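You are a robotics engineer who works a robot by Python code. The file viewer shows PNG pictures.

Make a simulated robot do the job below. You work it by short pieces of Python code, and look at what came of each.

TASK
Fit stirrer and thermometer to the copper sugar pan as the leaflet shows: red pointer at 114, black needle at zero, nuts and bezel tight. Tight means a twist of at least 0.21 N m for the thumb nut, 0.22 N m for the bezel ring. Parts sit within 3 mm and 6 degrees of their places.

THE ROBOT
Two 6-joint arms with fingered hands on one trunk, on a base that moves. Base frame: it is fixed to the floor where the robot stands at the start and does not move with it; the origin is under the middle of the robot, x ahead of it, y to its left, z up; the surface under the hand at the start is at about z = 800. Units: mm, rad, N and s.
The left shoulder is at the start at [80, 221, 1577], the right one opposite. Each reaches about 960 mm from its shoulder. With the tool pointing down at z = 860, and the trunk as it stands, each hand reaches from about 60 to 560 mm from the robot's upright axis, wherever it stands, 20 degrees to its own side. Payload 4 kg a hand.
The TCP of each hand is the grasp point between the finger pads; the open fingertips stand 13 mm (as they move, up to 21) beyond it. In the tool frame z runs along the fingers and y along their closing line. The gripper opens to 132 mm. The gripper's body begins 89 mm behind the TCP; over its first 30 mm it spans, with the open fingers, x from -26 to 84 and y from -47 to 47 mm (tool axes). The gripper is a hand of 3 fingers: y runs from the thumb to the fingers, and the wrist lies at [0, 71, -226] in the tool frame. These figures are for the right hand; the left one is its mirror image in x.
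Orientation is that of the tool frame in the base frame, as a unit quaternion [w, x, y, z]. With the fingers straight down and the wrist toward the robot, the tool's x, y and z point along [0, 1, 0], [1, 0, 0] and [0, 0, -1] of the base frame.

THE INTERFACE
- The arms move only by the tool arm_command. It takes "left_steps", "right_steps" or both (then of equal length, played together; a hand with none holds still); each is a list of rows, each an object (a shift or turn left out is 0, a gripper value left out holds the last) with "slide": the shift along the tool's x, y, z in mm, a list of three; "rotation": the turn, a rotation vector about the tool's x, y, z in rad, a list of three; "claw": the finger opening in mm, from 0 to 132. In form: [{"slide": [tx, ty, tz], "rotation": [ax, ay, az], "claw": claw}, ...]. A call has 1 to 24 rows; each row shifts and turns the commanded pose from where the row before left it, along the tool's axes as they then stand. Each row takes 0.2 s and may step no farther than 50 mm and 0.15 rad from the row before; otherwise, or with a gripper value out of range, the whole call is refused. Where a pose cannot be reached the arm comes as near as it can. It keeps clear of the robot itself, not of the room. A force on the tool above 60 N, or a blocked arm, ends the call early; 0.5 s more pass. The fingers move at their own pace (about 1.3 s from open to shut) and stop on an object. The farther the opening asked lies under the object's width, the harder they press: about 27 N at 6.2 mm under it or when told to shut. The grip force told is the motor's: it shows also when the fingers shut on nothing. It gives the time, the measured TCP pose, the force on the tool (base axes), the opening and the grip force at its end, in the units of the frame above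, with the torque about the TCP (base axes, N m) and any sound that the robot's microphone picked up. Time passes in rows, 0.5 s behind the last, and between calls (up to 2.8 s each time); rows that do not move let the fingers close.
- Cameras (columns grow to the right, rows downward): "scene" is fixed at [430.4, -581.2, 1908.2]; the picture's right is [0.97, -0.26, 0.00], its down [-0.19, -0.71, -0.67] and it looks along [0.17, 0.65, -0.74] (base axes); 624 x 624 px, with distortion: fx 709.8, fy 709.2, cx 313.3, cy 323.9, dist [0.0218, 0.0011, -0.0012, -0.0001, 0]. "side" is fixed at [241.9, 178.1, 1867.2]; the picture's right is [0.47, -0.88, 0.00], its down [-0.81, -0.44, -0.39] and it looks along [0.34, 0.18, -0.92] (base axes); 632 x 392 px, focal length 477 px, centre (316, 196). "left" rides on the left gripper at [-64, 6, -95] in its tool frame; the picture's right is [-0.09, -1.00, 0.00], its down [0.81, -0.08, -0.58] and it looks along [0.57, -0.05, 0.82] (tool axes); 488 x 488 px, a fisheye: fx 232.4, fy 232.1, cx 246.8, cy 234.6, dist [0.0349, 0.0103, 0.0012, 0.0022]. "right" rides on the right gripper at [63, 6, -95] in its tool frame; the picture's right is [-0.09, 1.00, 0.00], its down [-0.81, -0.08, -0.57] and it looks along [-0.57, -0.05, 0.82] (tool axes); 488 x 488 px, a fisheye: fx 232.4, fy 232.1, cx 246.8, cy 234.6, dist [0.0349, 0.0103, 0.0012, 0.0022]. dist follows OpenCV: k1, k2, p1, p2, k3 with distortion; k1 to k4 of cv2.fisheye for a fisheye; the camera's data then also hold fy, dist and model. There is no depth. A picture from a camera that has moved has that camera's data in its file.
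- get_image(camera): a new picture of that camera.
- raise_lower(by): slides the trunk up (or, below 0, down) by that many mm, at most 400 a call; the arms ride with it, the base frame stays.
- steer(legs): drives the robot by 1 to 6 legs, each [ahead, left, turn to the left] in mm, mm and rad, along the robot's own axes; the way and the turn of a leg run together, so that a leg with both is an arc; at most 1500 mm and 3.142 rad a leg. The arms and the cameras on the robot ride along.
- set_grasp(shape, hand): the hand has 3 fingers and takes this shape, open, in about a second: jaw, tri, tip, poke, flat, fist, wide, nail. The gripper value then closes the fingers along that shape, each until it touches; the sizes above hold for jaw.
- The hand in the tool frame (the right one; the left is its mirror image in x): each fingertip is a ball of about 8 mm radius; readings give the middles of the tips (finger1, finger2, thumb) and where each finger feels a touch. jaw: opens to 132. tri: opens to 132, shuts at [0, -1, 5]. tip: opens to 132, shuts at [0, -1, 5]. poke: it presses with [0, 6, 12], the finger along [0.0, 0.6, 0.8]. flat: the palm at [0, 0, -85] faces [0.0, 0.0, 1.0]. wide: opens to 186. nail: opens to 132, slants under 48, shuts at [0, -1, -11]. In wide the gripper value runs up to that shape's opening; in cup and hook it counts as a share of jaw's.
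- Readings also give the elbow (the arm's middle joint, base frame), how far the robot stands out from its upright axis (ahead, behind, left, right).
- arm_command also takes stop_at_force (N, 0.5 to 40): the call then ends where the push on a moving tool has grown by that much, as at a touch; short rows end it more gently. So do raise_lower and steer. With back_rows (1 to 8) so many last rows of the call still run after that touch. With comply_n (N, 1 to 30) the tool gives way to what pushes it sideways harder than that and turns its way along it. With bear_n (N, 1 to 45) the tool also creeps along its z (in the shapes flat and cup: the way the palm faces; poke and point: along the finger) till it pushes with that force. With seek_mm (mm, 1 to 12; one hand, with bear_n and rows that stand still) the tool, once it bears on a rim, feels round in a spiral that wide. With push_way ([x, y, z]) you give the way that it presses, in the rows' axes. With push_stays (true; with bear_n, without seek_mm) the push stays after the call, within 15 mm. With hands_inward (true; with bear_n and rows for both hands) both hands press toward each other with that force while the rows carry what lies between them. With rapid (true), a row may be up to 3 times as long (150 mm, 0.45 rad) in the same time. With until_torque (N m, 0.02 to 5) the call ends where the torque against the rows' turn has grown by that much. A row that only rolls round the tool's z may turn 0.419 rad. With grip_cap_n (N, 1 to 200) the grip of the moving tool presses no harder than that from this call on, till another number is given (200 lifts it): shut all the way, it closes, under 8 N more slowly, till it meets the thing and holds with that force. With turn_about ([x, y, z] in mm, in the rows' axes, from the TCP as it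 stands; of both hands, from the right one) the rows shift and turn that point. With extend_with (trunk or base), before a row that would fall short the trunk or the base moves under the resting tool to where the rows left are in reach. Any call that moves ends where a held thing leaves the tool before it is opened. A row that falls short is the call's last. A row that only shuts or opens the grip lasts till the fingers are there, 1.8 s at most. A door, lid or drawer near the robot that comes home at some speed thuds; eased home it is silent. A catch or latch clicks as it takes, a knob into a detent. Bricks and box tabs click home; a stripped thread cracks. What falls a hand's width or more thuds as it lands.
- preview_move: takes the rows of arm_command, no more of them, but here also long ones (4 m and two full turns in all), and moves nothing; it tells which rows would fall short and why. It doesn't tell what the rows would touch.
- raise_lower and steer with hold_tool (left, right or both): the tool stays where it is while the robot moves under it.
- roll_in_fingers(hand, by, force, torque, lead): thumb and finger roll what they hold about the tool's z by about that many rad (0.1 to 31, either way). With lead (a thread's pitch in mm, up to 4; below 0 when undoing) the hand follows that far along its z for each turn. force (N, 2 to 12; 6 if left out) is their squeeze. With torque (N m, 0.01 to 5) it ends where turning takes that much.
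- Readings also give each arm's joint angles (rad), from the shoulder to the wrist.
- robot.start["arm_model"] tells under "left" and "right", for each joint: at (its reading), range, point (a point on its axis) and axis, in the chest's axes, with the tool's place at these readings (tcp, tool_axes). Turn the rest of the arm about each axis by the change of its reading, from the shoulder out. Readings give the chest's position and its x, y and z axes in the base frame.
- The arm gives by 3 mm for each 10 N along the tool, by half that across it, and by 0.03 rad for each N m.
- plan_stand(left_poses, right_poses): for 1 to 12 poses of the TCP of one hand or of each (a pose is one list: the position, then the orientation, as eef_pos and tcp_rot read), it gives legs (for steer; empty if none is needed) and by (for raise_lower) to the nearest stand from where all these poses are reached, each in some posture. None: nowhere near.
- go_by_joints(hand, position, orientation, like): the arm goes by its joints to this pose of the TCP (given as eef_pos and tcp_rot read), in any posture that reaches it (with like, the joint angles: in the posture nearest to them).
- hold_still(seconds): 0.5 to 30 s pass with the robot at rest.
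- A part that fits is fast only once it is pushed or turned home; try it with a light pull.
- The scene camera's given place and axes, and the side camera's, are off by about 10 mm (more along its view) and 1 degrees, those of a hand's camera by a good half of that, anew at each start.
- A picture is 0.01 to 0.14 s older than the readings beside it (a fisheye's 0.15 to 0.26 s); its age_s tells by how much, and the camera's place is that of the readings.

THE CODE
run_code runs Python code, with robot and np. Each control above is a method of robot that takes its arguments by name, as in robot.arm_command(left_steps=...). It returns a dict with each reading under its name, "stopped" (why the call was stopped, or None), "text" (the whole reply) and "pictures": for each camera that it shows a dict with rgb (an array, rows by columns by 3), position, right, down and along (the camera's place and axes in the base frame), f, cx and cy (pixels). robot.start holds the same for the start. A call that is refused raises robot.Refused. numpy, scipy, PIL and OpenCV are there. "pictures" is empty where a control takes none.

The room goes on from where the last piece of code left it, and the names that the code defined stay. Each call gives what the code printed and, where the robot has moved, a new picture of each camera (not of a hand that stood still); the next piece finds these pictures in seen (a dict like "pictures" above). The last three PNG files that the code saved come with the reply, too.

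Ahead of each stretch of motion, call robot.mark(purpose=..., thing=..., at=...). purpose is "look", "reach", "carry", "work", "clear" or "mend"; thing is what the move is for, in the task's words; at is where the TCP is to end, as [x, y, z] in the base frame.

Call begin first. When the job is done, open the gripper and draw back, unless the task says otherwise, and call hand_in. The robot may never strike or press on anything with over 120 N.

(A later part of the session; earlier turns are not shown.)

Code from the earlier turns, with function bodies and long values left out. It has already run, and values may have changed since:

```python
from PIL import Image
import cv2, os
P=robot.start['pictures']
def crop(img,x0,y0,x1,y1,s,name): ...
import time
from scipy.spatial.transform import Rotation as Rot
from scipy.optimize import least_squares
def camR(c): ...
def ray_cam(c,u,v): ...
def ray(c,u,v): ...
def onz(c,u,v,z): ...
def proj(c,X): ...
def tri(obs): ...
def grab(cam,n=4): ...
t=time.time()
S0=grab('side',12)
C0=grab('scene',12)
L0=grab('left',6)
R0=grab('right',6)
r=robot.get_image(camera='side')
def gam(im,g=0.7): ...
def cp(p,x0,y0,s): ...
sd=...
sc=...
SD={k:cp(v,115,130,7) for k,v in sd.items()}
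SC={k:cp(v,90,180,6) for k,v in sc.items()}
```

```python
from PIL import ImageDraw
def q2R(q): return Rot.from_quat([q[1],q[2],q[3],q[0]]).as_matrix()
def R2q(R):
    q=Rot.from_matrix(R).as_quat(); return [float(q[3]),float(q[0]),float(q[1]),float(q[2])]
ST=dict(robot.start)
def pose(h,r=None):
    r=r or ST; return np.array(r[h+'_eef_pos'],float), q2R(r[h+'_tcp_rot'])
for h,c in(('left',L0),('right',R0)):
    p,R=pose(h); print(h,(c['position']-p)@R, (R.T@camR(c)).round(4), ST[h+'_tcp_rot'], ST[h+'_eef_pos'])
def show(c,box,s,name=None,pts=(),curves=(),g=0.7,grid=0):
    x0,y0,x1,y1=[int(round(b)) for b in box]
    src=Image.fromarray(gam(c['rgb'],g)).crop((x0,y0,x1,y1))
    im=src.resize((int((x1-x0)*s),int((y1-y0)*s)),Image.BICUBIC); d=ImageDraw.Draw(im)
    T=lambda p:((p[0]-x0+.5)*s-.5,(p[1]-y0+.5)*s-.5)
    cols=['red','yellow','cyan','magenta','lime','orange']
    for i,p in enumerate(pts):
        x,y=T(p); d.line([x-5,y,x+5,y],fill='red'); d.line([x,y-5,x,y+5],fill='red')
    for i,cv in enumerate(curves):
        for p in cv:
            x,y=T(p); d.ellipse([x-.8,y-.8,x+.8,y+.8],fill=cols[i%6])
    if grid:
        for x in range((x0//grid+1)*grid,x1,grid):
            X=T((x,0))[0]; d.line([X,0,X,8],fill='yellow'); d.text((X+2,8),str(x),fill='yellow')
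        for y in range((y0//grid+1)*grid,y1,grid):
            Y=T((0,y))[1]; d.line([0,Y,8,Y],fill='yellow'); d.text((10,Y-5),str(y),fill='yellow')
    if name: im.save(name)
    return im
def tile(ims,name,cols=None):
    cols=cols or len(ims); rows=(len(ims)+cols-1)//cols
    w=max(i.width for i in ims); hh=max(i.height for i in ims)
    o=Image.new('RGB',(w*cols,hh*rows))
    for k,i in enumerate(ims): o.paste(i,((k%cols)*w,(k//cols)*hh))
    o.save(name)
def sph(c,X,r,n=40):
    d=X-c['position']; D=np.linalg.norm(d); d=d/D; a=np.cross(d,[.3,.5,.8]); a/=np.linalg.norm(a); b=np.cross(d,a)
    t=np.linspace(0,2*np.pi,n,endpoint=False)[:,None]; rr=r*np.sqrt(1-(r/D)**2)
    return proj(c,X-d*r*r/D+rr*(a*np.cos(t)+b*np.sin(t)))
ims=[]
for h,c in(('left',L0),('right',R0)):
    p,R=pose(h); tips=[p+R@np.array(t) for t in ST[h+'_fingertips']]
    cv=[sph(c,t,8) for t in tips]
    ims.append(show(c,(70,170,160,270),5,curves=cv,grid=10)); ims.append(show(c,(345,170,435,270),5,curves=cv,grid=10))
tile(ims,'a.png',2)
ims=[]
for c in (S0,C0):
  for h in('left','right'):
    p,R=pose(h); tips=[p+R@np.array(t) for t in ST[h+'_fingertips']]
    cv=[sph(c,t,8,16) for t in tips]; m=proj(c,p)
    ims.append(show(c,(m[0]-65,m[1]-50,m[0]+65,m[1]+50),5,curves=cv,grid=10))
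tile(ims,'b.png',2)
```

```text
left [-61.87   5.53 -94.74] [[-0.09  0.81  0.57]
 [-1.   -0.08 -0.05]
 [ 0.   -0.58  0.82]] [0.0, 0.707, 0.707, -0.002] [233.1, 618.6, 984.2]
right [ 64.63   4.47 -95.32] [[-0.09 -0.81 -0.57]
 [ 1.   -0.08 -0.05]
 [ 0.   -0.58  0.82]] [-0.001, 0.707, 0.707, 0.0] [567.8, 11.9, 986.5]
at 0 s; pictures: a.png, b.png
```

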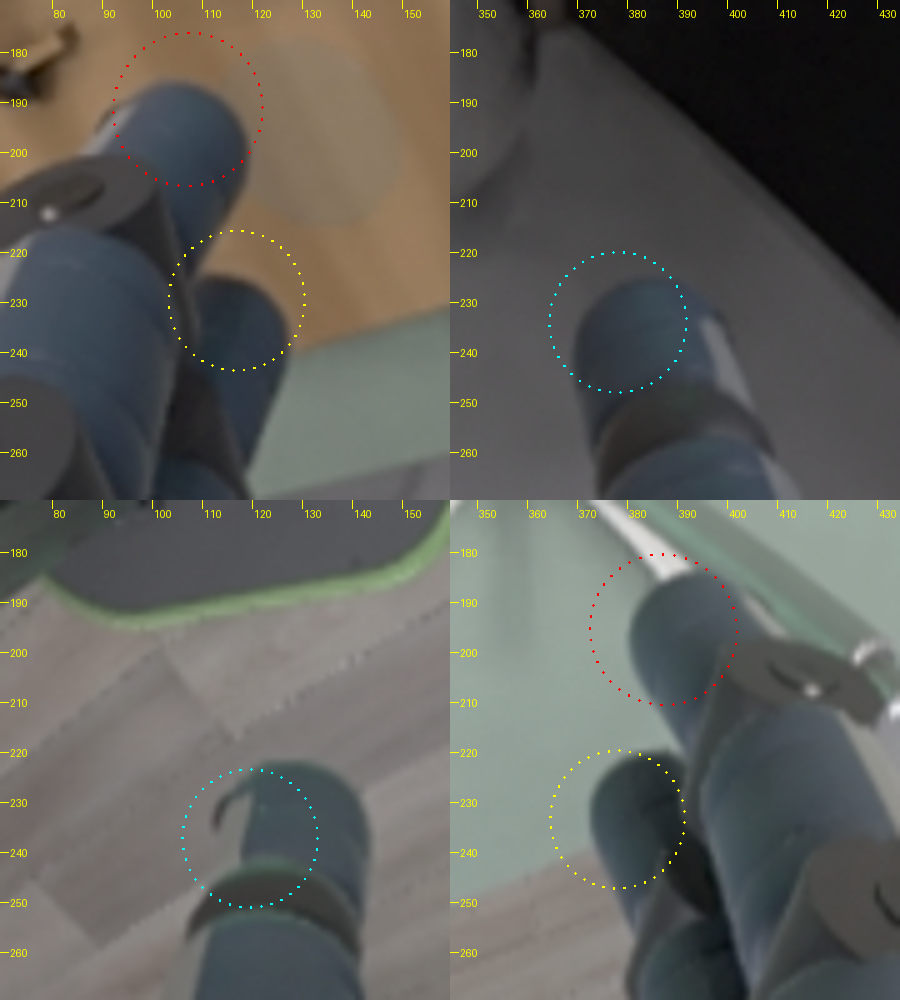

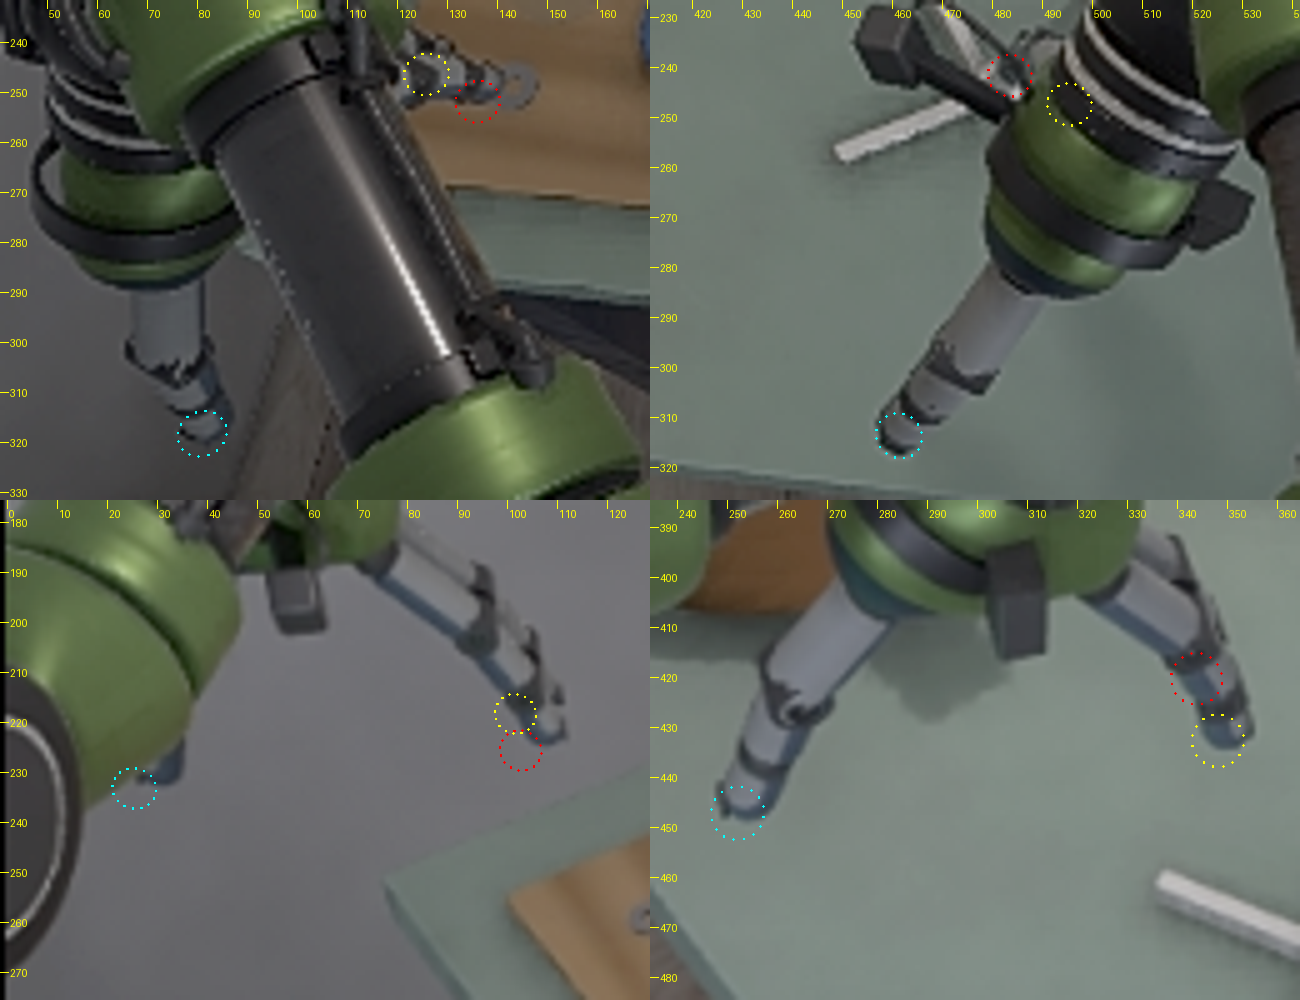

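```python
VIEWS={'S0':('side',S0),'C0':('scene',C0),'L0':('left',L0),'R0':('right',R0)}
OBS=[] # (view, point, u, v, sigma)
def add(view,d,org=None,sig=0.5):
    for k,p in d.items():
        q=cp(p,*org) if org else p
        OBS.append((view,k,q[0],q[1],sig))
add('S0',SD);add('C0',SC)
add('S0',dict(p1=(857,762),p2=(689,744),p3=(578,913),p4=(424,893)),(115,130,7))
add('C0',dict(p1=(624,733),p2=(547,648),p3=(365,677),p4=(300,600),trayFL=(66,455)),(90,180,6))
add('L0',dict(gask=(496,138),coil=(216,286),n1=(77,444),n2=(281,632),dial=(171,694),bez=(510,618),w2=(768,845),w1=(25,731),red=(84,835),bush=(112,935),black=(328,838),glass=(597,882),trayFL=(995,950),tabFL=(1168,1057),p1=(306,227),p2=(382,409),p3=(603,384),p4=(680,567)),(0,0,4.5),0.7)
add('R0',dict(padA=(147,181),padB=(660,158),padC=(180,697),hub=(432,441)),(290,80,6),0.7)
add('R0',dict(shaft=(872,782)),(290,80,6),2)
add('C0',dict(padA=(372,567),padB=(504,826),padC=(88,654),hub=(294,730),shaft=(324,498),tabBR=(1366,520),crH=(733,222),crK=(822,175),case=(1033,230),stFL=(824,372),stFR=(935,528),brR=(245,179),leafR=(410,217)),(320,330,5))
OBS=[o for o in OBS if not(o[0]=='C0' and o[1].startswith('pad'))]
add('C0',dict(padB=(372,567),padA=(88,654),padC=(204,928)),(320,330,5))
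add('S0',dict(padB=(1044,677),padA=(975,888),tabBR=(1420,155),crH=(972,270),crK=(998,192),case=(1280,158),stFL=(1103,315),stFR=(1256,364),brR=(720,495),brL=(207,436),brP=(289,444),leafR=(802,432)),(255,80,5))
add('C0',dict(brL=(1243,675),brP=(1308,740)),(90,180,6))
add('C0',dict(tabFL=(76.5,255),tabFR=(354.5,616)),sig=1); add('R0',dict(tabFR=(276.5,276.5)),sig=1)
FIX={}
for h,v in(('left','L0'),('right','R0')):
    p,R=pose(h)
    for i,t in enumerate(ST[h+'_fingertips']): FIX[h[0]+'tip%d'%i]=p+R@np.array(t)
add('L0',dict(ltip0=(105,200),ltip1=(114.5,237.5),ltip2=(382.5,238.5)),sig=2)
add('R0',dict(rtip0=(393.5,198),rtip1=(385.5,233),rtip2=(130.5,235.5)),sig=2)
add('S0',dict(ltip2=(82.5,316),rtip2=(461,312.5),ltip0=(137,248.5)),sig=1)
add('C0',dict(rtip2=(254,443.5),rtip1=(350,429),ltip0=(107.5,220),ltip2=(31,228)),sig=1)
CAL={k:np.zeros(6) for k in('side','scene','left','right')}
def corr(name,c,d=None):
    d=CAL[name] if d is None else d
    R=camR(c); U,_,Vt=np.linalg.svd(R); R=U@Vt
    R2=R@Rot.from_rotvec(d[3:]).as_matrix(); o=dict(c); o['position']=c['position']+R@d[:3]; o['right'],o['down'],o['along']=R2.T; return o
PRI={'side':[8,8,14,.015,.015,.015],'scene':[8,8,14,.015,.015,.015],'left':[4,4,7,.009,.009,.009],'right':[4,4,7,.009,.009,.009]}
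PT={}
def BA(verbose=True,extra=None):
    names=sorted({o[1] for o in OBS if o[1] not in FIX}); names=[n for n in names if len({o[0] for o in OBS if o[1]==n})>1]
    cams=list(CAL); x0=[CAL[k] for k in cams]
    for n in names: x0.append(tri([(corr(*VIEWS[o[0]]),o[2],o[3]) for o in OBS if o[1]==n])[0])
    ob=[o for o in OBS if o[1] in FIX or o[1] in names]
    byv={v:[o for o in ob if o[0]==v] for v in VIEWS}; byv={v:l for v,l in byv.items() if l}
    def un(x): return {k:x[6*i:6*i+6] for i,k in enumerate(cams)},{**FIX,**{n:x[24+3*i:27+3*i] for i,n in enumerate(names)}}
    def f(x):
        cal,pt=un(x); r=[cal[k]/PRI[k] for k in cams]
        for v,l in byv.items():
            c=corr(VIEWS[v][0],VIEWS[v][1],cal[VIEWS[v][0]])
            r.append(((proj(c,np.array([pt[o[1]] for o in l]))-np.array([o[2:4] for o in l]))/np.array([[o[4]] for o in l])).ravel())
        if extra: r.append(extra(pt))
        return np.concatenate(r)
    s=least_squares(f,np.concatenate(x0),loss='soft_l1',f_scale=2,x_scale='jac'); cal,pt=un(s.x)
    for k in cams: CAL[k]=cal[k].copy()
    PT.update({n:pt[n].copy() for n in names})
    if verbose:
        for k in cams: print(k,CAL[k][:3],np.degrees(CAL[k][3:]))
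        for o in ob:
            e=proj(corr(*VIEWS[o[0]]),pt[o[1]])-np.array(o[2:4])
            if np.linalg.norm(e)>2*o[4]: print('res',o[:2],e)
def flat(pt): return np.array([(pt['tabFL'][2]-pt['tabFR'][2])/2,(pt['tabBR'][2]-pt['tabFR'][2])/2,(pt['trayFL'][2]-pt['trayBR'][2])/1.,(pt['trayFR'][2]-pt['trayBR'][2])/1.,(pt['w1'][2]-pt['w2'][2])/1.,(pt['brL'][2]-pt['brR'][2])/1.])
BA(extra=flat)
for k,v in PT.items(): print(k,v)
```

```text
side [ 1.28 -8.4   3.44] [-0.85 -0.23 -0.21]
scene [ 0.34  3.41 -5.1 ] [-0.08 -0.26 -0.56]
left [-0.31 -3.28  3.05] [ 0.26 -0.25  0.4 ]
right [-4.96 -0.2  -1.29] [-0.27 -0.17 -0.3 ]
res ('C0', 'tabFL') [-0.86 -3.54]
bez [389.71 605.88 824.49]
black [470.43 670.59 821.35]
brL [665.65 464.45 826.04]
brP [680.48 427.37 826.23]
brR [755.05 233.21 826.01]
bush [575.57 700.08 833.72]
case [990.41  72.81 917.67]
coil [478.42 506.39 819.03]
crH [937.21 175.   812.45]
crK [975.44 180.37 824.66]
dial [530.08 622.05 813.84]
fun [524.49 772.   848.07]
gask [391.1  484.16 815.88]
glass [381.28 688.12 812.32]
hub [700.12  -0.08 817.21]
leafR [817.56 213.65 805.29]
n1 [536.3  540.62 825.34]
n2 [465.88 604.28 825.69]
p1 [446.63 497.01 818.3 ]
p2 [425.85 548.1  817.98]
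p3 [360.81 548.55 818.29]
p4 [342.24 595.31 818.02]
padA [639.84  50.68 810.66]
padB [750.43  60.82 810.6 ]
padC [649.79 -60.49 810.23]
plug [600.82 580.82 857.33]
red [597.05 669.57 814.35]
shaft [699.91   0.88 959.44]
spA [614.92 547.96 825.46]
spB [462.71 737.24 825.63]
stFL [948.6  106.27 802.3 ]
stFR [958.2   29.32 804.45]
studL [497.4  418.17 921.94]
tabBR [1115.82   -4.14  801.  ]
tabFL [205.41 743.97 799.78]
tabFR [ 592.42 -214.58  800.93]
trayBR [666.61 549.22 807.72]
trayFL [261.09 705.94 807.8 ]
trayFR [373.06 430.36 807.53]
w1 [612.95 629.42 814.23]
w2 [324.55 672.54 814.12]
at 0 s; pictures: none, as the robot has not moved
```

```python
TH=np.arctan2(PT['tabFR'][0]-PT['tabFL'][0],-(PT['tabFR'][1]-PT['tabFL'][1])); print(np.degrees(TH))
TH=np.radians(22.0)
Fv=np.array([np.cos(TH),np.sin(TH),0]); Lv=np.array([-np.sin(TH),np.cos(TH),0]); Zv=np.array([0,0,1.]); RT=np.stack([Fv,Lv,Zv],1)
def W(f,l=None,z=None):
    return RT@np.array(f if l is None else [f,l,z],float)
def Tb(X): return np.asarray(X)@RT
print({k:Tb(v).round(0).tolist() for k,v in PT.items()})
AM=robot.start['arm_model']
def rotm(a,t):
    K=np.array([[0,-a[2],a[1]],[a[2],0,-a[0]],[-a[1],a[0],0]]); return np.eye(3)+np.sin(t)*K+(1-np.cos(t))*K@K
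JI=[0,1,3,4,5,6]
def fk(h,q,jac=False):
    m=AM[h]; R=np.eye(3); t=np.zeros(3); ax=[];pts=[]
    for k,i in enumerate(JI):
        a=np.array(m['axis'][i]); a=a/np.linalg.norm(a); p=np.array(m['point'][i])
        ax.append(R@a); pts.append(R@p+t)
        Ri=rotm(a,q[k]-m['at'][i]); t=R@(p-Ri@p)+t; R=R@Ri
    P_=R@np.array(m['tcp'])+t; RR=R@np.array(m['tool_axes']).T
    if jac:
        J=np.array([np.r_[np.cross(a,P_-p),a*200] for a,p in zip(ax,pts)]).T; return P_,RR,J,pts
    return P_,RR
def lim(h): return np.array([AM[h]['range'][i] for i in JI])
def ik(h,p,R,q0,it=40):
    q=np.array(q0,float); L=lim(h)
    for k in range(it):
        P_,RR,J,_=fk(h,q,True); e=np.r_[p-P_,200*Rot.from_matrix(R@RR.T).as_rotvec()]
        if np.linalg.norm(e)<0.3: break
        dq=np.linalg.solve(J.T@J+25*np.eye(6),J.T@e); dq*=min(1,0.4/np.abs(dq).max()); q=np.clip(q+dq,L[:,0],L[:,1])
    return q,np.linalg.norm(e),np.minimum(q-L[:,0],L[:,1]-q).min()
def Rdown(psi):
    # tool y (thumb->fingers) points at table angle psi (deg; 0 = ahead, 90 = left)
    y=np.cos(np.radians(psi))*Fv+np.sin(np.radians(psi))*Lv; z=-Zv; return np.stack([np.cross(y,z),y,z],1)
def jq(h,r=None): r=r or ST; return np.array(r[h+'_joint angles'])[JI]
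def chest_from(stand):
    f,l,hd,z=stand; Rc=Rot.from_euler('z',TH+np.radians(hd)).as_matrix(); return W(f,l,z)+Rc@np.array([5,0,0]),Rc
def scan(h,X,stand,step=15):
    pc,Rc=chest_from(stand); out={}
    q0=np.array([0,0.3,1.2,0,-1.8,0.]); 
    q0,e,m=ik(h,(W(X)-pc)@Rc,Rc.T@Rdown(0),q0); 
    for sg in(1,-1):
        q=q0
        for psi in range(0,sg*196,sg*step):
            q,e,m=ik(h,(W(X)-pc)@Rc,Rc.T@Rdown(psi),q,25); out[psi]=(e,m,q)
    return out
def sline(o): return ''.join(('#' if o[k][1]>0.15 else '+') if o[k][0]<1 else '.' for k in sorted(o))
TG={'left':dict(w2=(552,502,812),gask=(544,302,815),fun=(775,519,845),spA=(775,278,820),red=(804,397,812),studL=(617,202,925),ctr=(617,77,960),case=(617,15,925),studR=(617,-47,925)),
'right':dict(pad=(649,-262,940),case0=(945,-303,905),crank=(934,-188,810),bridge=(790,57,820),ctr=(617,77,940),case=(617,15,925),studR=(617,-47,925),studL=(617,202,925))}
print(' '*14,'psi -195..195 step 15; 0 at index 13')
for stand in [(200,100,0,1577),(200,100,0,1450),(280,100,0,1500)]:
    print(stand)
    for h in TG:
        for k,X in TG[h].items(): 
            o=scan(h,X,stand); s=sline(o); print('%6s %7s'%(h,k),s[:13],s[13],s[14:],o[0][2])
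c=corr('right',R0)
for uv in[(165,100),(172,150),(150,72),(160,183),(85,120),(95,165)]: print(uv,onz(c,*uv,200),onz(c,*uv,300))
```

```text
21.985866121539775
{'bez': [588.0, 416.0, 824.0], 'black': [687.0, 446.0, 821.0], 'brL': [791.0, 181.0, 826.0], 'brP': [791.0, 141.0, 826.0], 'brR': [787.0, -67.0, 826.0], 'bush': [796.0, 433.0, 834.0], 'case': [946.0, -304.0, 918.0], 'coil': [633.0, 290.0, 819.0], 'crH': [935.0, -189.0, 812.0], 'crK': [972.0, -198.0, 825.0], 'dial': [725.0, 378.0, 814.0], 'fun': [775.0, 519.0, 848.0], 'gask': [544.0, 302.0, 816.0], 'glass': [611.0, 495.0, 812.0], 'hub': [649.0, -262.0, 817.0], 'leafR': [838.0, -108.0, 805.0], 'n1': [700.0, 300.0, 825.0], 'n2': [658.0, 386.0, 826.0], 'p1': [600.0, 294.0, 818.0], 'p2': [600.0, 349.0, 818.0], 'p3': [540.0, 373.0, 818.0], 'p4': [540.0, 424.0, 818.0], 'padA': [612.0, -193.0, 811.0], 'padB': [719.0, -225.0, 811.0], 'padC': [580.0, -300.0, 810.0], 'plug': [775.0, 313.0, 857.0], 'red': [804.0, 397.0, 814.0], 'shaft': [649.0, -261.0, 959.0], 'spA': [775.0, 278.0, 825.0], 'spB': [705.0, 510.0, 826.0], 'stFL': [919.0, -257.0, 802.0], 'stFR': [899.0, -332.0, 804.0], 'studL': [618.0, 201.0, 922.0], 'tabBR': [1033.0, -422.0, 801.0], 'tabFL': [469.0, 613.0, 800.0], 'tabFR': [469.0, -421.0, 801.0], 'trayBR': [824.0, 260.0, 808.0], 'trayFL': [507.0, 557.0, 808.0], 'trayFR': [507.0, 259.0, 808.0], 'w1': [804.0, 354.0, 814.0], 'w2': [553.0, 502.0, 814.0]}
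               psi -195..195 step 15; 0 at index 13
(200, 100, 0, 1577)
  left      w2 ....######### # ############# [ 0.49  0.14  1.01 -0.32 -1.78 -0.46]
  left    gask .+##########+ + +##########.. [-0.05 -0.02  1.21  0.04 -1.89  0.05]
  left     fun ...#####..... . ........####+ [ 0.34  0.85  0.03 -0.2  -1.54 -0.26]
  left     spA ......#...... . ............. [-0.07  0.8   0.03  0.04 -1.52  0.05]
  left     red ##..+........ . .........###. [ 0.13  0.82  0.03 -0.07 -1.53 -0.1 ]
  left   studL .#######+.... . ..+#######... [-0.28  0.12  1.39  0.22 -2.01  0.34]
  left     ctr ######+...... . .+######+.... [-0.54  0.25  1.32  0.41 -2.01  0.66]
  left    case #######++.... + +#######..... [-0.64  0.38  1.02  0.43 -1.96  0.69]
  left   studR ########+++++ # ########..... [-0.73  0.54  0.77  0.47 -1.84  0.73]
 right     pad +######++.... . ..+######+... [ 0.31  0.22  1.31 -0.24 -2.01 -0.38]
 right   case0 ............. . ............. [ 0.24  1.02  0.03 -0.13 -1.71 -0.2 ]
 right   crank ............. . ............. [ 0.09  0.91  0.03 -0.05 -1.61 -0.07]
 right  bridge .....#....... . ............. [-0.3   0.83  0.03  0.17 -1.53  0.23]
 right     ctr ....#######+. . .....+####### [-0.46  0.2   1.33  0.35 -2.01  0.56]
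 right    case ...+######++. . ....++######+ [-0.33  0.14  1.37  0.25 -2.01  0.4 ]
 right   studR ...#######+.. . ....+#######. [-0.18  0.09  1.43  0.15 -2.01  0.23]
 right   studL .....######## + +...++####### [-0.68  0.43  0.95  0.44 -1.93  0.71]
(200, 100, 0, 1450)
  left      w2 ....#######+. . ......+###### [ 0.49  0.02  1.56 -0.38 -2.01 -0.61]
  left    gask ..######+.... . ...+#######.. [-0.05 -0.13  1.74  0.05 -2.01  0.07]
  left     fun ...+#######++ + +++++#######+ [ 0.34  0.73  0.57 -0.23 -1.96 -0.36]
  left     spA ..#######+++. . .++#######+.. [-0.07  0.59  0.74  0.05 -2.01  0.08]
  left     red ............. . ..#########+. [ 0.13  1.    0.03 -0.08 -1.61 -0.1 ]
  left   studL .#####+...... . ....+####+... [-0.24  0.14  1.87  0.35 -2.01  0.5 ]
  left     ctr ####+........ . ...+####+.... [-0.5   0.3   1.71  0.6  -2.01  0.91]
  left    case #####+....... . ..+#####..... [-0.63  0.36  1.46  0.56 -2.01  0.92]
  left   studR ####++....... . .+#####+..... [-0.73  0.47  1.27  0.57 -2.01  0.97]
 right     pad .####+....... . ....+####+... [ 0.27  0.25  1.78 -0.39 -2.01 -0.56]
 right   case0 .###......... . ...........## [ 0.24  1.15  0.03 -0.14 -1.81 -0.22]
 right   crank #.+.......... . ...........+# [ 0.09  1.03  0.03 -0.05 -1.75 -0.08]
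 right  bridge ............. . ...#########. [-0.3   0.82  0.34  0.19 -1.83  0.28]
 right     ctr ....#####+... . .......+##### [-0.42  0.23  1.76  0.52 -2.01  0.78]
 right    case ...+####+.... . .......+####+ [-0.29  0.16  1.84  0.39 -2.01  0.57]
 right   studR ...#####+.... . ......+####+. [-0.15  0.12  1.94  0.25 -2.01  0.34]
 right   studL .....#####+.. . .......++#### [-0.67  0.39  1.4   0.56 -2.01  0.94]
(280, 100, 0, 1500)
  left      w2 .....#######+ + .....++###### [ 0.61 -0.14  1.56 -0.42 -1.99 -0.67]
  left    gask .+#######+... . ..+########.. [-0.07 -0.31  1.73  0.05 -2.01  0.08]
  left     fun ....#######++ + ...++######## [ 0.39  0.45  0.91 -0.27 -2.   -0.42]
  left     spA .+#######+++. . .++#######+.. [-0.08  0.34  1.    0.06 -2.01  0.09]
  left     red ..+#########+ + +++#########. [ 0.15  0.49  0.74 -0.1  -1.92 -0.15]
  left   studL +#####+...... . ...+#####+... [-0.32 -0.09  1.91  0.34 -2.01  0.52]
  left     ctr ####+........ . ..+#####..... [-0.62  0.09  1.8   0.58 -2.01  0.95]
  left    case ####+........ . .+#####+..... [-0.75  0.17  1.55  0.57 -2.01  0.98]
  left   studR ####+........ . +######...... [-0.84  0.3   1.38  0.59 -2.01  1.04]
 right     pad +#####+...... . ...+#####.... [ 0.34  0.02  1.86 -0.38 -2.01 -0.58]
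 right   case0 ......+...... . ...........## [ 0.27  1.05  0.03 -0.16 -1.76 -0.23]
 right   crank .+####....... . ...........+# [ 0.1   0.93  0.03 -0.06 -1.65 -0.08]
 right  bridge ...+######### + +++#########+ [-0.35  0.52  0.71  0.23 -1.89  0.34]
 right     ctr ....+#####+.. . .......+##### [-0.53  0.01  1.83  0.5  -2.01  0.81]
 right    case ....#####+... . ......+###### [-0.38 -0.07  1.89  0.38 -2.01  0.59]
 right   studR ...######.... . ......+#####. [-0.21 -0.12  1.97  0.23 -2.01  0.35]
 right   studL .....+#####+. . ........+#### [-0.78  0.21  1.5   0.58 -2.01  1.  ]
(165, 100) [260.58  81.61 200.  ] [295.35  81.17 300.  ]
(172, 150) [ 248.51 -115.68  200.  ] [284.65 -93.77 300.  ]
(150, 72) [222.57 197.61 200.  ] [261.65 184.04 300.  ]
(160, 183) [ 161.85 -248.45  200.  ] [ 207.8 -211.5  300. ]
(85, 120) [-109.41   89.04  200.  ] [-32.74  87.77 300.  ]
(95, 165) [-130.81 -113.56  200.  ] [-51.71 -91.89 300.  ]
at 0 s; pictures: none, as the robot has not moved
```

```python
def wrap(a): return (a+np.pi)%(2*np.pi)-np.pi
KM={}
for h in AM:
    m=AM[h]; A=[np.array(m['axis'][i])/np.linalg.norm(m['axis'][i]) for i in JI]; Pn=[np.array(m['point'][i]) for i in JI]
    R0_=np.array(m['tool_axes']).T; U,_,Vt=np.linalg.svd(R0_); R0_=U@Vt
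    s,e,w=Pn[1],Pn[2],Pn[4]
    KM[h]=dict(A=A,s=s,e=e,w=w,R0=R0_,wt=(w-np.array(m['tcp']))@R0_,at=np.array(m['at'])[JI],l1=np.linalg.norm(e-s),l2=np.linalg.norm(w-e),
       a1=np.arctan2(np.hypot(*(e-s)[:2]),-(e-s)[2]),a2=np.arctan2(np.hypot(*(w-e)[:2]),-(w-e)[2]),az=np.arctan2((w-s)[1],(w-s)[0]),L=lim(h))
def ang1(a,p,q):
    p=p-a*(a@p); q=q-a*(a@q); return np.arctan2(a@np.cross(p,q),p@q)
def ika(h,p,R,flip=False):
    k=KM[h]; A=k['A']; w=p+R@k['wt']; d=w-k['s']; D=np.linalg.norm(d); l1,l2=k['l1'],k['l2']
    reach=l1+l2-D
    if reach<0: return None,reach
    d1=wrap(np.arctan2(d[1],d[0])-k['az'])*np.sign(A[0][2]); b=np.arctan2(np.hypot(d[0],d[1]),-d[2])
    a1=b-np.arccos((l1*l1+D*D-l2*l2)/(2*l1*D)); a2=b+np.arccos((l2*l2+D*D-l1*l1)/(2*l2*D))
    d2=a1-k['a1']; d4=a2-k['a2']-d2
    Rn=(rotm(A[0],d1)@rotm(A[1],d2)@rotm(A[2],d4)).T@R@k['R0'].T
    a5,a6,a7=A[3:]; v=Rn@a7
    c=a5@a6; al=(c*(a6@a7)-a5@v)/(c*c-1); be=(c*(a5@v)-a6@a7)/(c*c-1); cr=np.cross(a5,a6); g2=(1-al*al-be*be-2*al*be*c)/(cr@cr)
    sols=[]
    for sg in(1,-1):
        z=al*a5+be*a6+sg*np.sqrt(max(g2,0))*cr
        d6=ang1(a6,a7,z); d5=ang1(a5,z,v); R7=(rotm(a5,d5)@rotm(a6,d6)).T@Rn; d7=ang1(a7,a6,R7@a6)
        sols.append(wrap(k['at']+np.array([d1,d2,d4,d5,d6,d7])))
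    sols.sort(key=lambda q:q[4]); return sols[1 if flip else 0],reach
def marg(h,p,R,flip=False):
    q,reach=ika(h,p,R,flip)
    if q is None: return -1,None
    L=KM[h]['L']; return min(np.minimum(q-L[:,0],L[:,1]-q).min(),reach/100),q
def scan(h,X,stand,psis=range(-180,181,15),flip=False):
    pc,Rc=chest_from(stand); s=''
    for psi in psis:
        m,q=marg(h,(W(X)-pc)@Rc,Rc.T@Rdown(psi),flip); ch='#' if m>0.12 else '+' if m>0.02 else '.'
        s+= ch if psi%90 else '['+ch+']'
    return s
TG={'left':dict(w2=(552,502,812),gask=(544,302,815),coil=(633,290,815),dial=(725,378,815),fun=(775,519,845),spA=(775,278,820),red=(804,397,812),studL=(617,202,900),ctr=(617,77,960),case=(617,15,935),caseUp=(617,15,1000),studR=(617,-47,900)),
'right':dict(pad=(649,-262,940),case0=(945,-303,905),crank=(934,-188,810),bridge=(790,57,820),ctr=(617,77,905),ctrUp=(617,77,1040),case=(617,15,925),studR=(617,-47,925))}
for stand in [(220,100,0,1577),(290,60,0,1577),(290,60,0,1530)]:
    print(stand,'  -180    -90      0      90     180')
    for h in TG:
        for k,X in TG[h].items(): print('%6s %7s'%(h,k),scan(h,X,stand),' flip ',scan(h,X,stand,flip=True))
for a,b in [((188.5,2.5),(306,88.5)),((449,24),(483,215))]:
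    X,e=tri([(corr('side',S0),*a),(corr('scene',C0),*b)]); print(Tb(X),e)
```

```text
(220, 100, 0, 1577)   -180    -90      0      90     180
  left      w2 [#]#####[#]#####[#]#####[#]#####[#]  flip  [#]#..##[#]#####[+]....+[#]#####[#]
  left    gask [+]#####[#]####+[+]#####[#]#####[+]  flip  [.]#####[#]##+..[.].+###[#]####+[.]
  left    coil [+]#####[#]#####[#]#####[#]#####[+]  flip  [.]#####[#]##+..[.].+###[#]####.[.]
  left    dial [#]#####[#]##+..[.]...+#[#]#####[#]  flip  [.].####[#]##+..[.]...+#[#]#####[.]
  left     fun [#]#####[#]+....[.].....[.]..###[#]  flip  [#]..###[#]+....[.].....[.]..###[#]
  left     spA [+]#####[.].....[.].....[+]#####[+]  flip  [.]#####[.].....[.].....[+]####.[.]
  left     red [#]###+.[.].....[.].....[.]..+##[#]  flip  [+].##+.[.].....[.].....[.]..+##[+]
  left   studL [#]#####[#]+....[.].+###[#]####+[#]  flip  [+]#####[#]+....[.].+###[#]###..[+]
  left     ctr [#]####+[.].....[.].+###[#]##++#[#]  flip  [#]####+[.].....[.].+###[#]#+..+[#]
  left    case [#]####+[.].....[.]+####[#]##.##[#]  flip  [#]####+[.].....[.]+####[#]#...#[#]
  left  caseUp [#]###+.[.].....[.].+###[#]##.##[#]  flip  [#]###+.[.].....[.].+###[#]#...+[#]
  left   studR [#]#####[#]++++#[#]#####[#]##.##[#]  flip  [#]#####[+]....+[#]#####[#]#..+#[#]
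 right     pad [#]#####[+].....[.]..+##[#]###++[#]  flip  [+]#####[+].....[.]..+##[#]##+..[+]
 right   case0 [.].....[.].....[.].....[.].....[.]  flip  [.].....[.].....[.].....[.].....[.]
 right   crank [.].....[.].....[.].....[.].....[.]  flip  [.].....[.].....[.].....[.].....[.]
 right  bridge [#]+###+[.].....[.].....[.]...+#[#]  flip  [#].+##+[.].....[.].....[.]...+#[#]
 right     ctr [#]#.###[#]####+[.].....[+]#####[#]  flip  [#]+..##[#]####+[.].....[+]#####[#]
 right   ctrUp [#]#.###[#]#+...[.].....[.].+###[#]  flip  [#]...+#[#]#+...[.].....[.].+###[#]
 right    case [#]++###[#]###..[.].....[+]#####[#]  flip  [#]..+##[#]###..[.].....[+]#####[#]
 right   studR [#].####[#]##+..[.]....+[#]#####[#]  flip  [.].+###[#]##+..[.]....+[#]#####[.]
(290, 60, 0, 1577)   -180    -90      0      90     180
  left      w2 [#]#####[#]#####[#]#####[#]#####[#]  flip  [#]##..#[#]#####[#]+....[+]#####[#]
  left    gask [#]#####[#]#####[#]#####[#]#####[#]  flip  [+]+####[#]###+.[.]..+##[#]#####[+]
  left    coil [.]#####[#]#####[+]#####[#]#####[.]  flip  [.]+####[#]###..[.]..+##[#]#####[.]
  left    dial [#].####[#]#####[#]#####[#]#####[#]  flip  [#].+###[#]####.[.]...##[#]#####[#]
  left     fun [#]#.###[#]###+.[.].....[+]#####[#]  flip  [#]+.+##[#]###+.[.].....[+]#####[#]
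  left     spA [.]#####[#]####+[+]+####[#]#####[.]  flip  [.]+####[#]###..[.]..###[#]####+[.]
  left     red [#].####[#]#+...[.].....[+]#####[#]  flip  [#].+###[#]#+...[.].....[+]#####[#]
  left   studL [#]#####[#]+....[.]..+##[#]####.[#]  flip  [+]#####[#]+....[.]..+##[#]###..[+]
  left     ctr [#]####.[.].....[.].+###[#]##+##[#]  flip  [#]####.[.].....[.].+###[#]#+..+[#]
  left    case [#]####+[.].....[.]+####[#]##.##[#]  flip  [#]####+[.].....[.]+####[#]#...#[#]
  left  caseUp [#]###..[.].....[.].+###[#]##.##[#]  flip  [#]###..[.].....[.].+###[#]#...#[#]
  left   studR [#]####+[+]....+[#]#####[#]#++##[#]  flip  [#]####+[+]....+[#]#####[#]+..##[#]
 right     pad [#]#####[+].....[.]..+##[#]####.[#]  flip  [+]#####[+].....[.]..+##[#]###..[+]
 right   case0 [#]##+..[.].....[.].....[.]+###.[#]  flip  [.]##+..[.].....[.].....[.]+##+.[.]
 right   crank [.].....[.].....[.].....[.].....[.]  flip  [.].....[.].....[.].....[.].....[.]
 right  bridge [#]#.###[#]#+...[.].....[.].+###[#]  flip  [#]+.###[#]#+...[.].....[.].+###[#]
 right     ctr [#]##.##[#]####+[.].....[.]+####[#]  flip  [#]#..+#[#]####+[.].....[.]+####[#]
 right   ctrUp [#]##.##[#]##+..[.].....[.]..+##[#]  flip  [#]#...#[#]##+..[.].....[.]..+##[#]
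 right    case [#]#+###[#]###+.[.].....[.]+####[#]  flip  [#]+..##[#]###+.[.].....[.]+####[#]
 right   studR [#]#.###[#]##+..[.].....[+]#####[#]  flip  [#]..+##[#]##+..[.].....[+]#####[#]
(290, 60, 0, 1530)   -180    -90      0      90     180
  left      w2 [#]##+##[#]#####[#]+....[+]#####[#]  flip  [#]##..#[#]#####[#]+....[+]#####[#]
  left    gask [#]#####[#]###+.[.]..+##[#]#####[#]  flip  [+].####[#]###+.[.]..+##[#]#####[+]
  left    coil [.]#####[#]##++.[.]..+##[#]#####[.]  flip  [.]+####[#]##++.[.]..+##[#]#####[.]
  left    dial [#].####[#]####+[+]+++##[#]#####[#]  flip  [+].+###[#]####+[.]...##[#]#####[+]
  left     fun [#]#.###[#]#####[#]#+###[#]#####[#]  flip  [#]+..##[#]#####[+]....#[#]#####[#]
  left     spA [.]#####[#]###++[+]++###[#]#####[.]  flip  [.]+####[#]###..[.]..###[#]####+[.]
  left     red [#].####[#]####+[+]+++##[#]#####[#]  flip  [+].+###[#]####.[.]...##[#]#####[+]
  left   studL [#]#####[+].....[.]...##[#]####.[#]  flip  [+]#####[+].....[.]...##[#]###..[+]
  left     ctr [#]###+.[.].....[.]..+##[#]##.+#[#]  flip  [#]###+.[.].....[.]..+##[#]#+..+[#]
  left    case [#]###+.[.].....[.].+###[#]##.##[#]  flip  [#]###+.[.].....[.].+###[#]#...#[#]
  left  caseUp [#]##+..[.].....[.]..+##[#]##.##[#]  flip  [#]##+..[.].....[.]..+##[#]+...#[#]
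  left   studR [#]###+.[.].....[.]+####[#]#++##[#]  flip  [#]###+.[.].....[.]+####[#]+..+#[#]
 right     pad [#]#####[.].....[.]...+#[#]####.[#]  flip  [+]#####[.].....[.]...+#[#]###..[+]
 right   case0 [#]####+[.].....[.]....+[#]####.[#]  flip  [.]####+[.].....[.]....+[#]###..[.]
 right   crank [.]##+..[.].....[.].....[.]..+##[.]  flip  [.]##+..[.].....[.].....[.]..+#+[.]
 right  bridge [#]#.###[#]####+[.]....+[#]#####[#]  flip  [#]..+##[#]####+[.]....+[#]#####[#]
 right     ctr [#]##.##[#]###+.[.].....[.].####[#]  flip  [#]#...#[#]###+.[.].....[.].####[#]
 right   ctrUp [#]##.##[#]##...[.].....[.]...##[#]  flip  [#]+...#[#]##...[.].....[.]...##[#]
 right    case [#]#++##[#]##+..[.].....[.].####[#]  flip  [#]+..+#[#]##+..[.].....[.].####[#]
 right   studR [#]#.###[#]##...[.].....[.]+####[#]  flip  [#]..+##[#]##...[.].....[.]+####[#]
[ 981.98  408.86 1133.97] [0.6616845677461368, 0.6616845677464008]
[ 984.42 -106.49 1132.89] [0.5688448166880843, 0.5688448166881491]
at 0 s; pictures: none, as the robot has not moved
```

```python
TG={'left':dict(w2=(552,502,812),fun=(775,519,845),red=(804,397,812),studL=(617,202,900),case=(617,15,935),caseUp=(617,15,1000),studR=(617,-47,900)),
'right':dict(pad=(649,-262,940),case0=(945,-303,905),crank=(934,-188,812),bridge=(790,57,820),brUp=(740,57,900),ctr=(617,77,905),ctrUp=(617,77,1000))}
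for stand in [(300,40,0,1540),(280,40,0,1500),(290,30,10,1550),(260,40,10,1510)]:
    print(stand,'  -180    -90      0      90     180')
    for h in TG:
        for k,X in TG[h].items(): print('%6s %7s'%(h,k),scan(h,X,stand))
c=corr('left',L0)
print([Tb(onz(c,*uv,0)) for uv in[(256,203),(280,198),(365,177)]], Tb(onz(c,327,183,350)))
show(L0,(150,0,488,300),3,'a.png',grid=50)
```

```text
(300, 40, 0, 1540)   -180    -90      0      90     180
  left      w2 [#]###+#[#]#####[#]++..+[+]#####[#]
  left     fun [#]#.###[#]#####[+]++++#[#]#####[#]
  left     red [#].####[#]####+[+]..++#[#]#####[#]
  left   studL [#]#####[#].....[.]...+#[#]####.[#]
  left    case [#]###+.[.].....[.].+###[#]##.##[#]
  left  caseUp [#]##+..[.].....[.]..+##[#]##.##[#]
  left   studR [#]###+.[.].....[.]+####[#]#++##[#]
 right     pad [#]#####[+].....[.]...+#[#]####.[#]
 right   case0 [#]#####[.].....[.]....+[#]####.[#]
 right   crank [.]##+..[.].....[.].....[.]..+##[.]
 right  bridge [#]#.###[#]###+.[.].....[+]#####[#]
 right    brUp [#]#.###[#]####.[.].....[+]#####[#]
 right     ctr [#]##.##[#]####+[.].....[.].####[#]
 right   ctrUp [#]##.##[#]##+..[.].....[.]..+##[#]
(280, 40, 0, 1500)   -180    -90      0      90     180
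  left      w2 [#]##+##[#]#####[+].....[.]+####[#]
  left     fun [#]#.###[#]#####[+]++++#[#]#####[#]
  left     red [#].####[#]#####[#]#####[#]#####[#]
  left   studL [#]#####[+].....[.]....#[#]####.[#]
  left    case [#]###..[.].....[.]..###[#]##.##[#]
  left  caseUp [#]##+..[.].....[.]...##[#]##.##[#]
  left   studR [#]###+.[.].....[.].####[#]#+.##[#]
 right     pad [#]####+[.].....[.]....+[#]####.[#]
 right   case0 [#]#####[+].....[.]....#[#]####.[#]
 right   crank [.]###+.[.].....[.].....[.].+###[.]
 right  bridge [#]#.###[#]#####[+]...+#[#]#####[#]
 right    brUp [#]#.###[#]###+.[.].....[.]+####[#]
 right     ctr [#]##.##[#]###+.[.].....[.].+###[#]
 right   ctrUp [#]##.##[#]##...[.].....[.]...##[#]
(290, 30, 10, 1550)   -180    -90      0      90     180
  left      w2 [#]##.##[#]#####[#]#++++[#]#####[#]
  left     fun [#]#.###[#]##...[.].....[.].####[#]
  left     red [#].####[#]+....[.].....[.]+####[#]
  left   studL [#]#####[#]+....[.]...##[#]####.[#]
  left    case [#]####+[.].....[.].+###[#]##.##[#]
  left  caseUp [#]###..[.].....[.]..+##[#]##.+#[#]
  left   studR [#]####+[.].....[.]#####[#]##.##[#]
 right     pad [#]#####[.].....[.]...+#[#]####.[#]
 right   case0 [#]#####[#].....[.]...+#[#]####.[#]
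 right   crank [.]###+.[.].....[.].....[.].+###[.]
 right  bridge [#]#.###[#]#####[+]...++[#]#####[#]
 right    brUp [#]#.###[#]####.[.].....[+]#####[#]
 right     ctr [#]##+##[#]####+[.].....[.].+###[#]
 right   ctrUp [#]##.+#[#]###..[.].....[.]..+##[#]
(260, 40, 10, 1510)   -180    -90      0      90     180
  left      w2 [#]##.##[#]#####[+].....[+]#####[#]
  left     fun [#]#.###[#]##+..[.].....[.]#####[#]
  left     red [#].####[#]#+...[.].....[+]#####[#]
  left   studL [#]#####[+].....[.]...+#[#]####.[#]
  left    case [#]###+.[.].....[.]..###[#]##.+#[#]
  left  caseUp [#]###..[.].....[.]...##[#]##.+#[#]
  left   studR [#]####+[.].....[.]+####[#]##.##[#]
 right     pad [#]####+[.].....[.]...+#[#]####.[#]
 right   case0 [#]#####[+].....[.]...+#[#]####.[#]
 right   crank [.]####.[.].....[.].....[.]+####[.]
 right  bridge [#]#.###[#]#####[#]++###[#]#####[#]
 right    brUp [#]#.###[#]###+.[.].....[.]#####[#]
 right     ctr [#]##.##[#]###+.[.].....[.].+###[#]
 right   ctrUp [#]##.##[#]##+..[.].....[.]...##[#]
[array([544.97, 963.53,   0.  ]), array([418.62, 971.41,   0.  ]), array([-50.3 , 972.43,   0.  ])] [250.39 782.5  350.  ]
at 0 s; pictures: a.png
```

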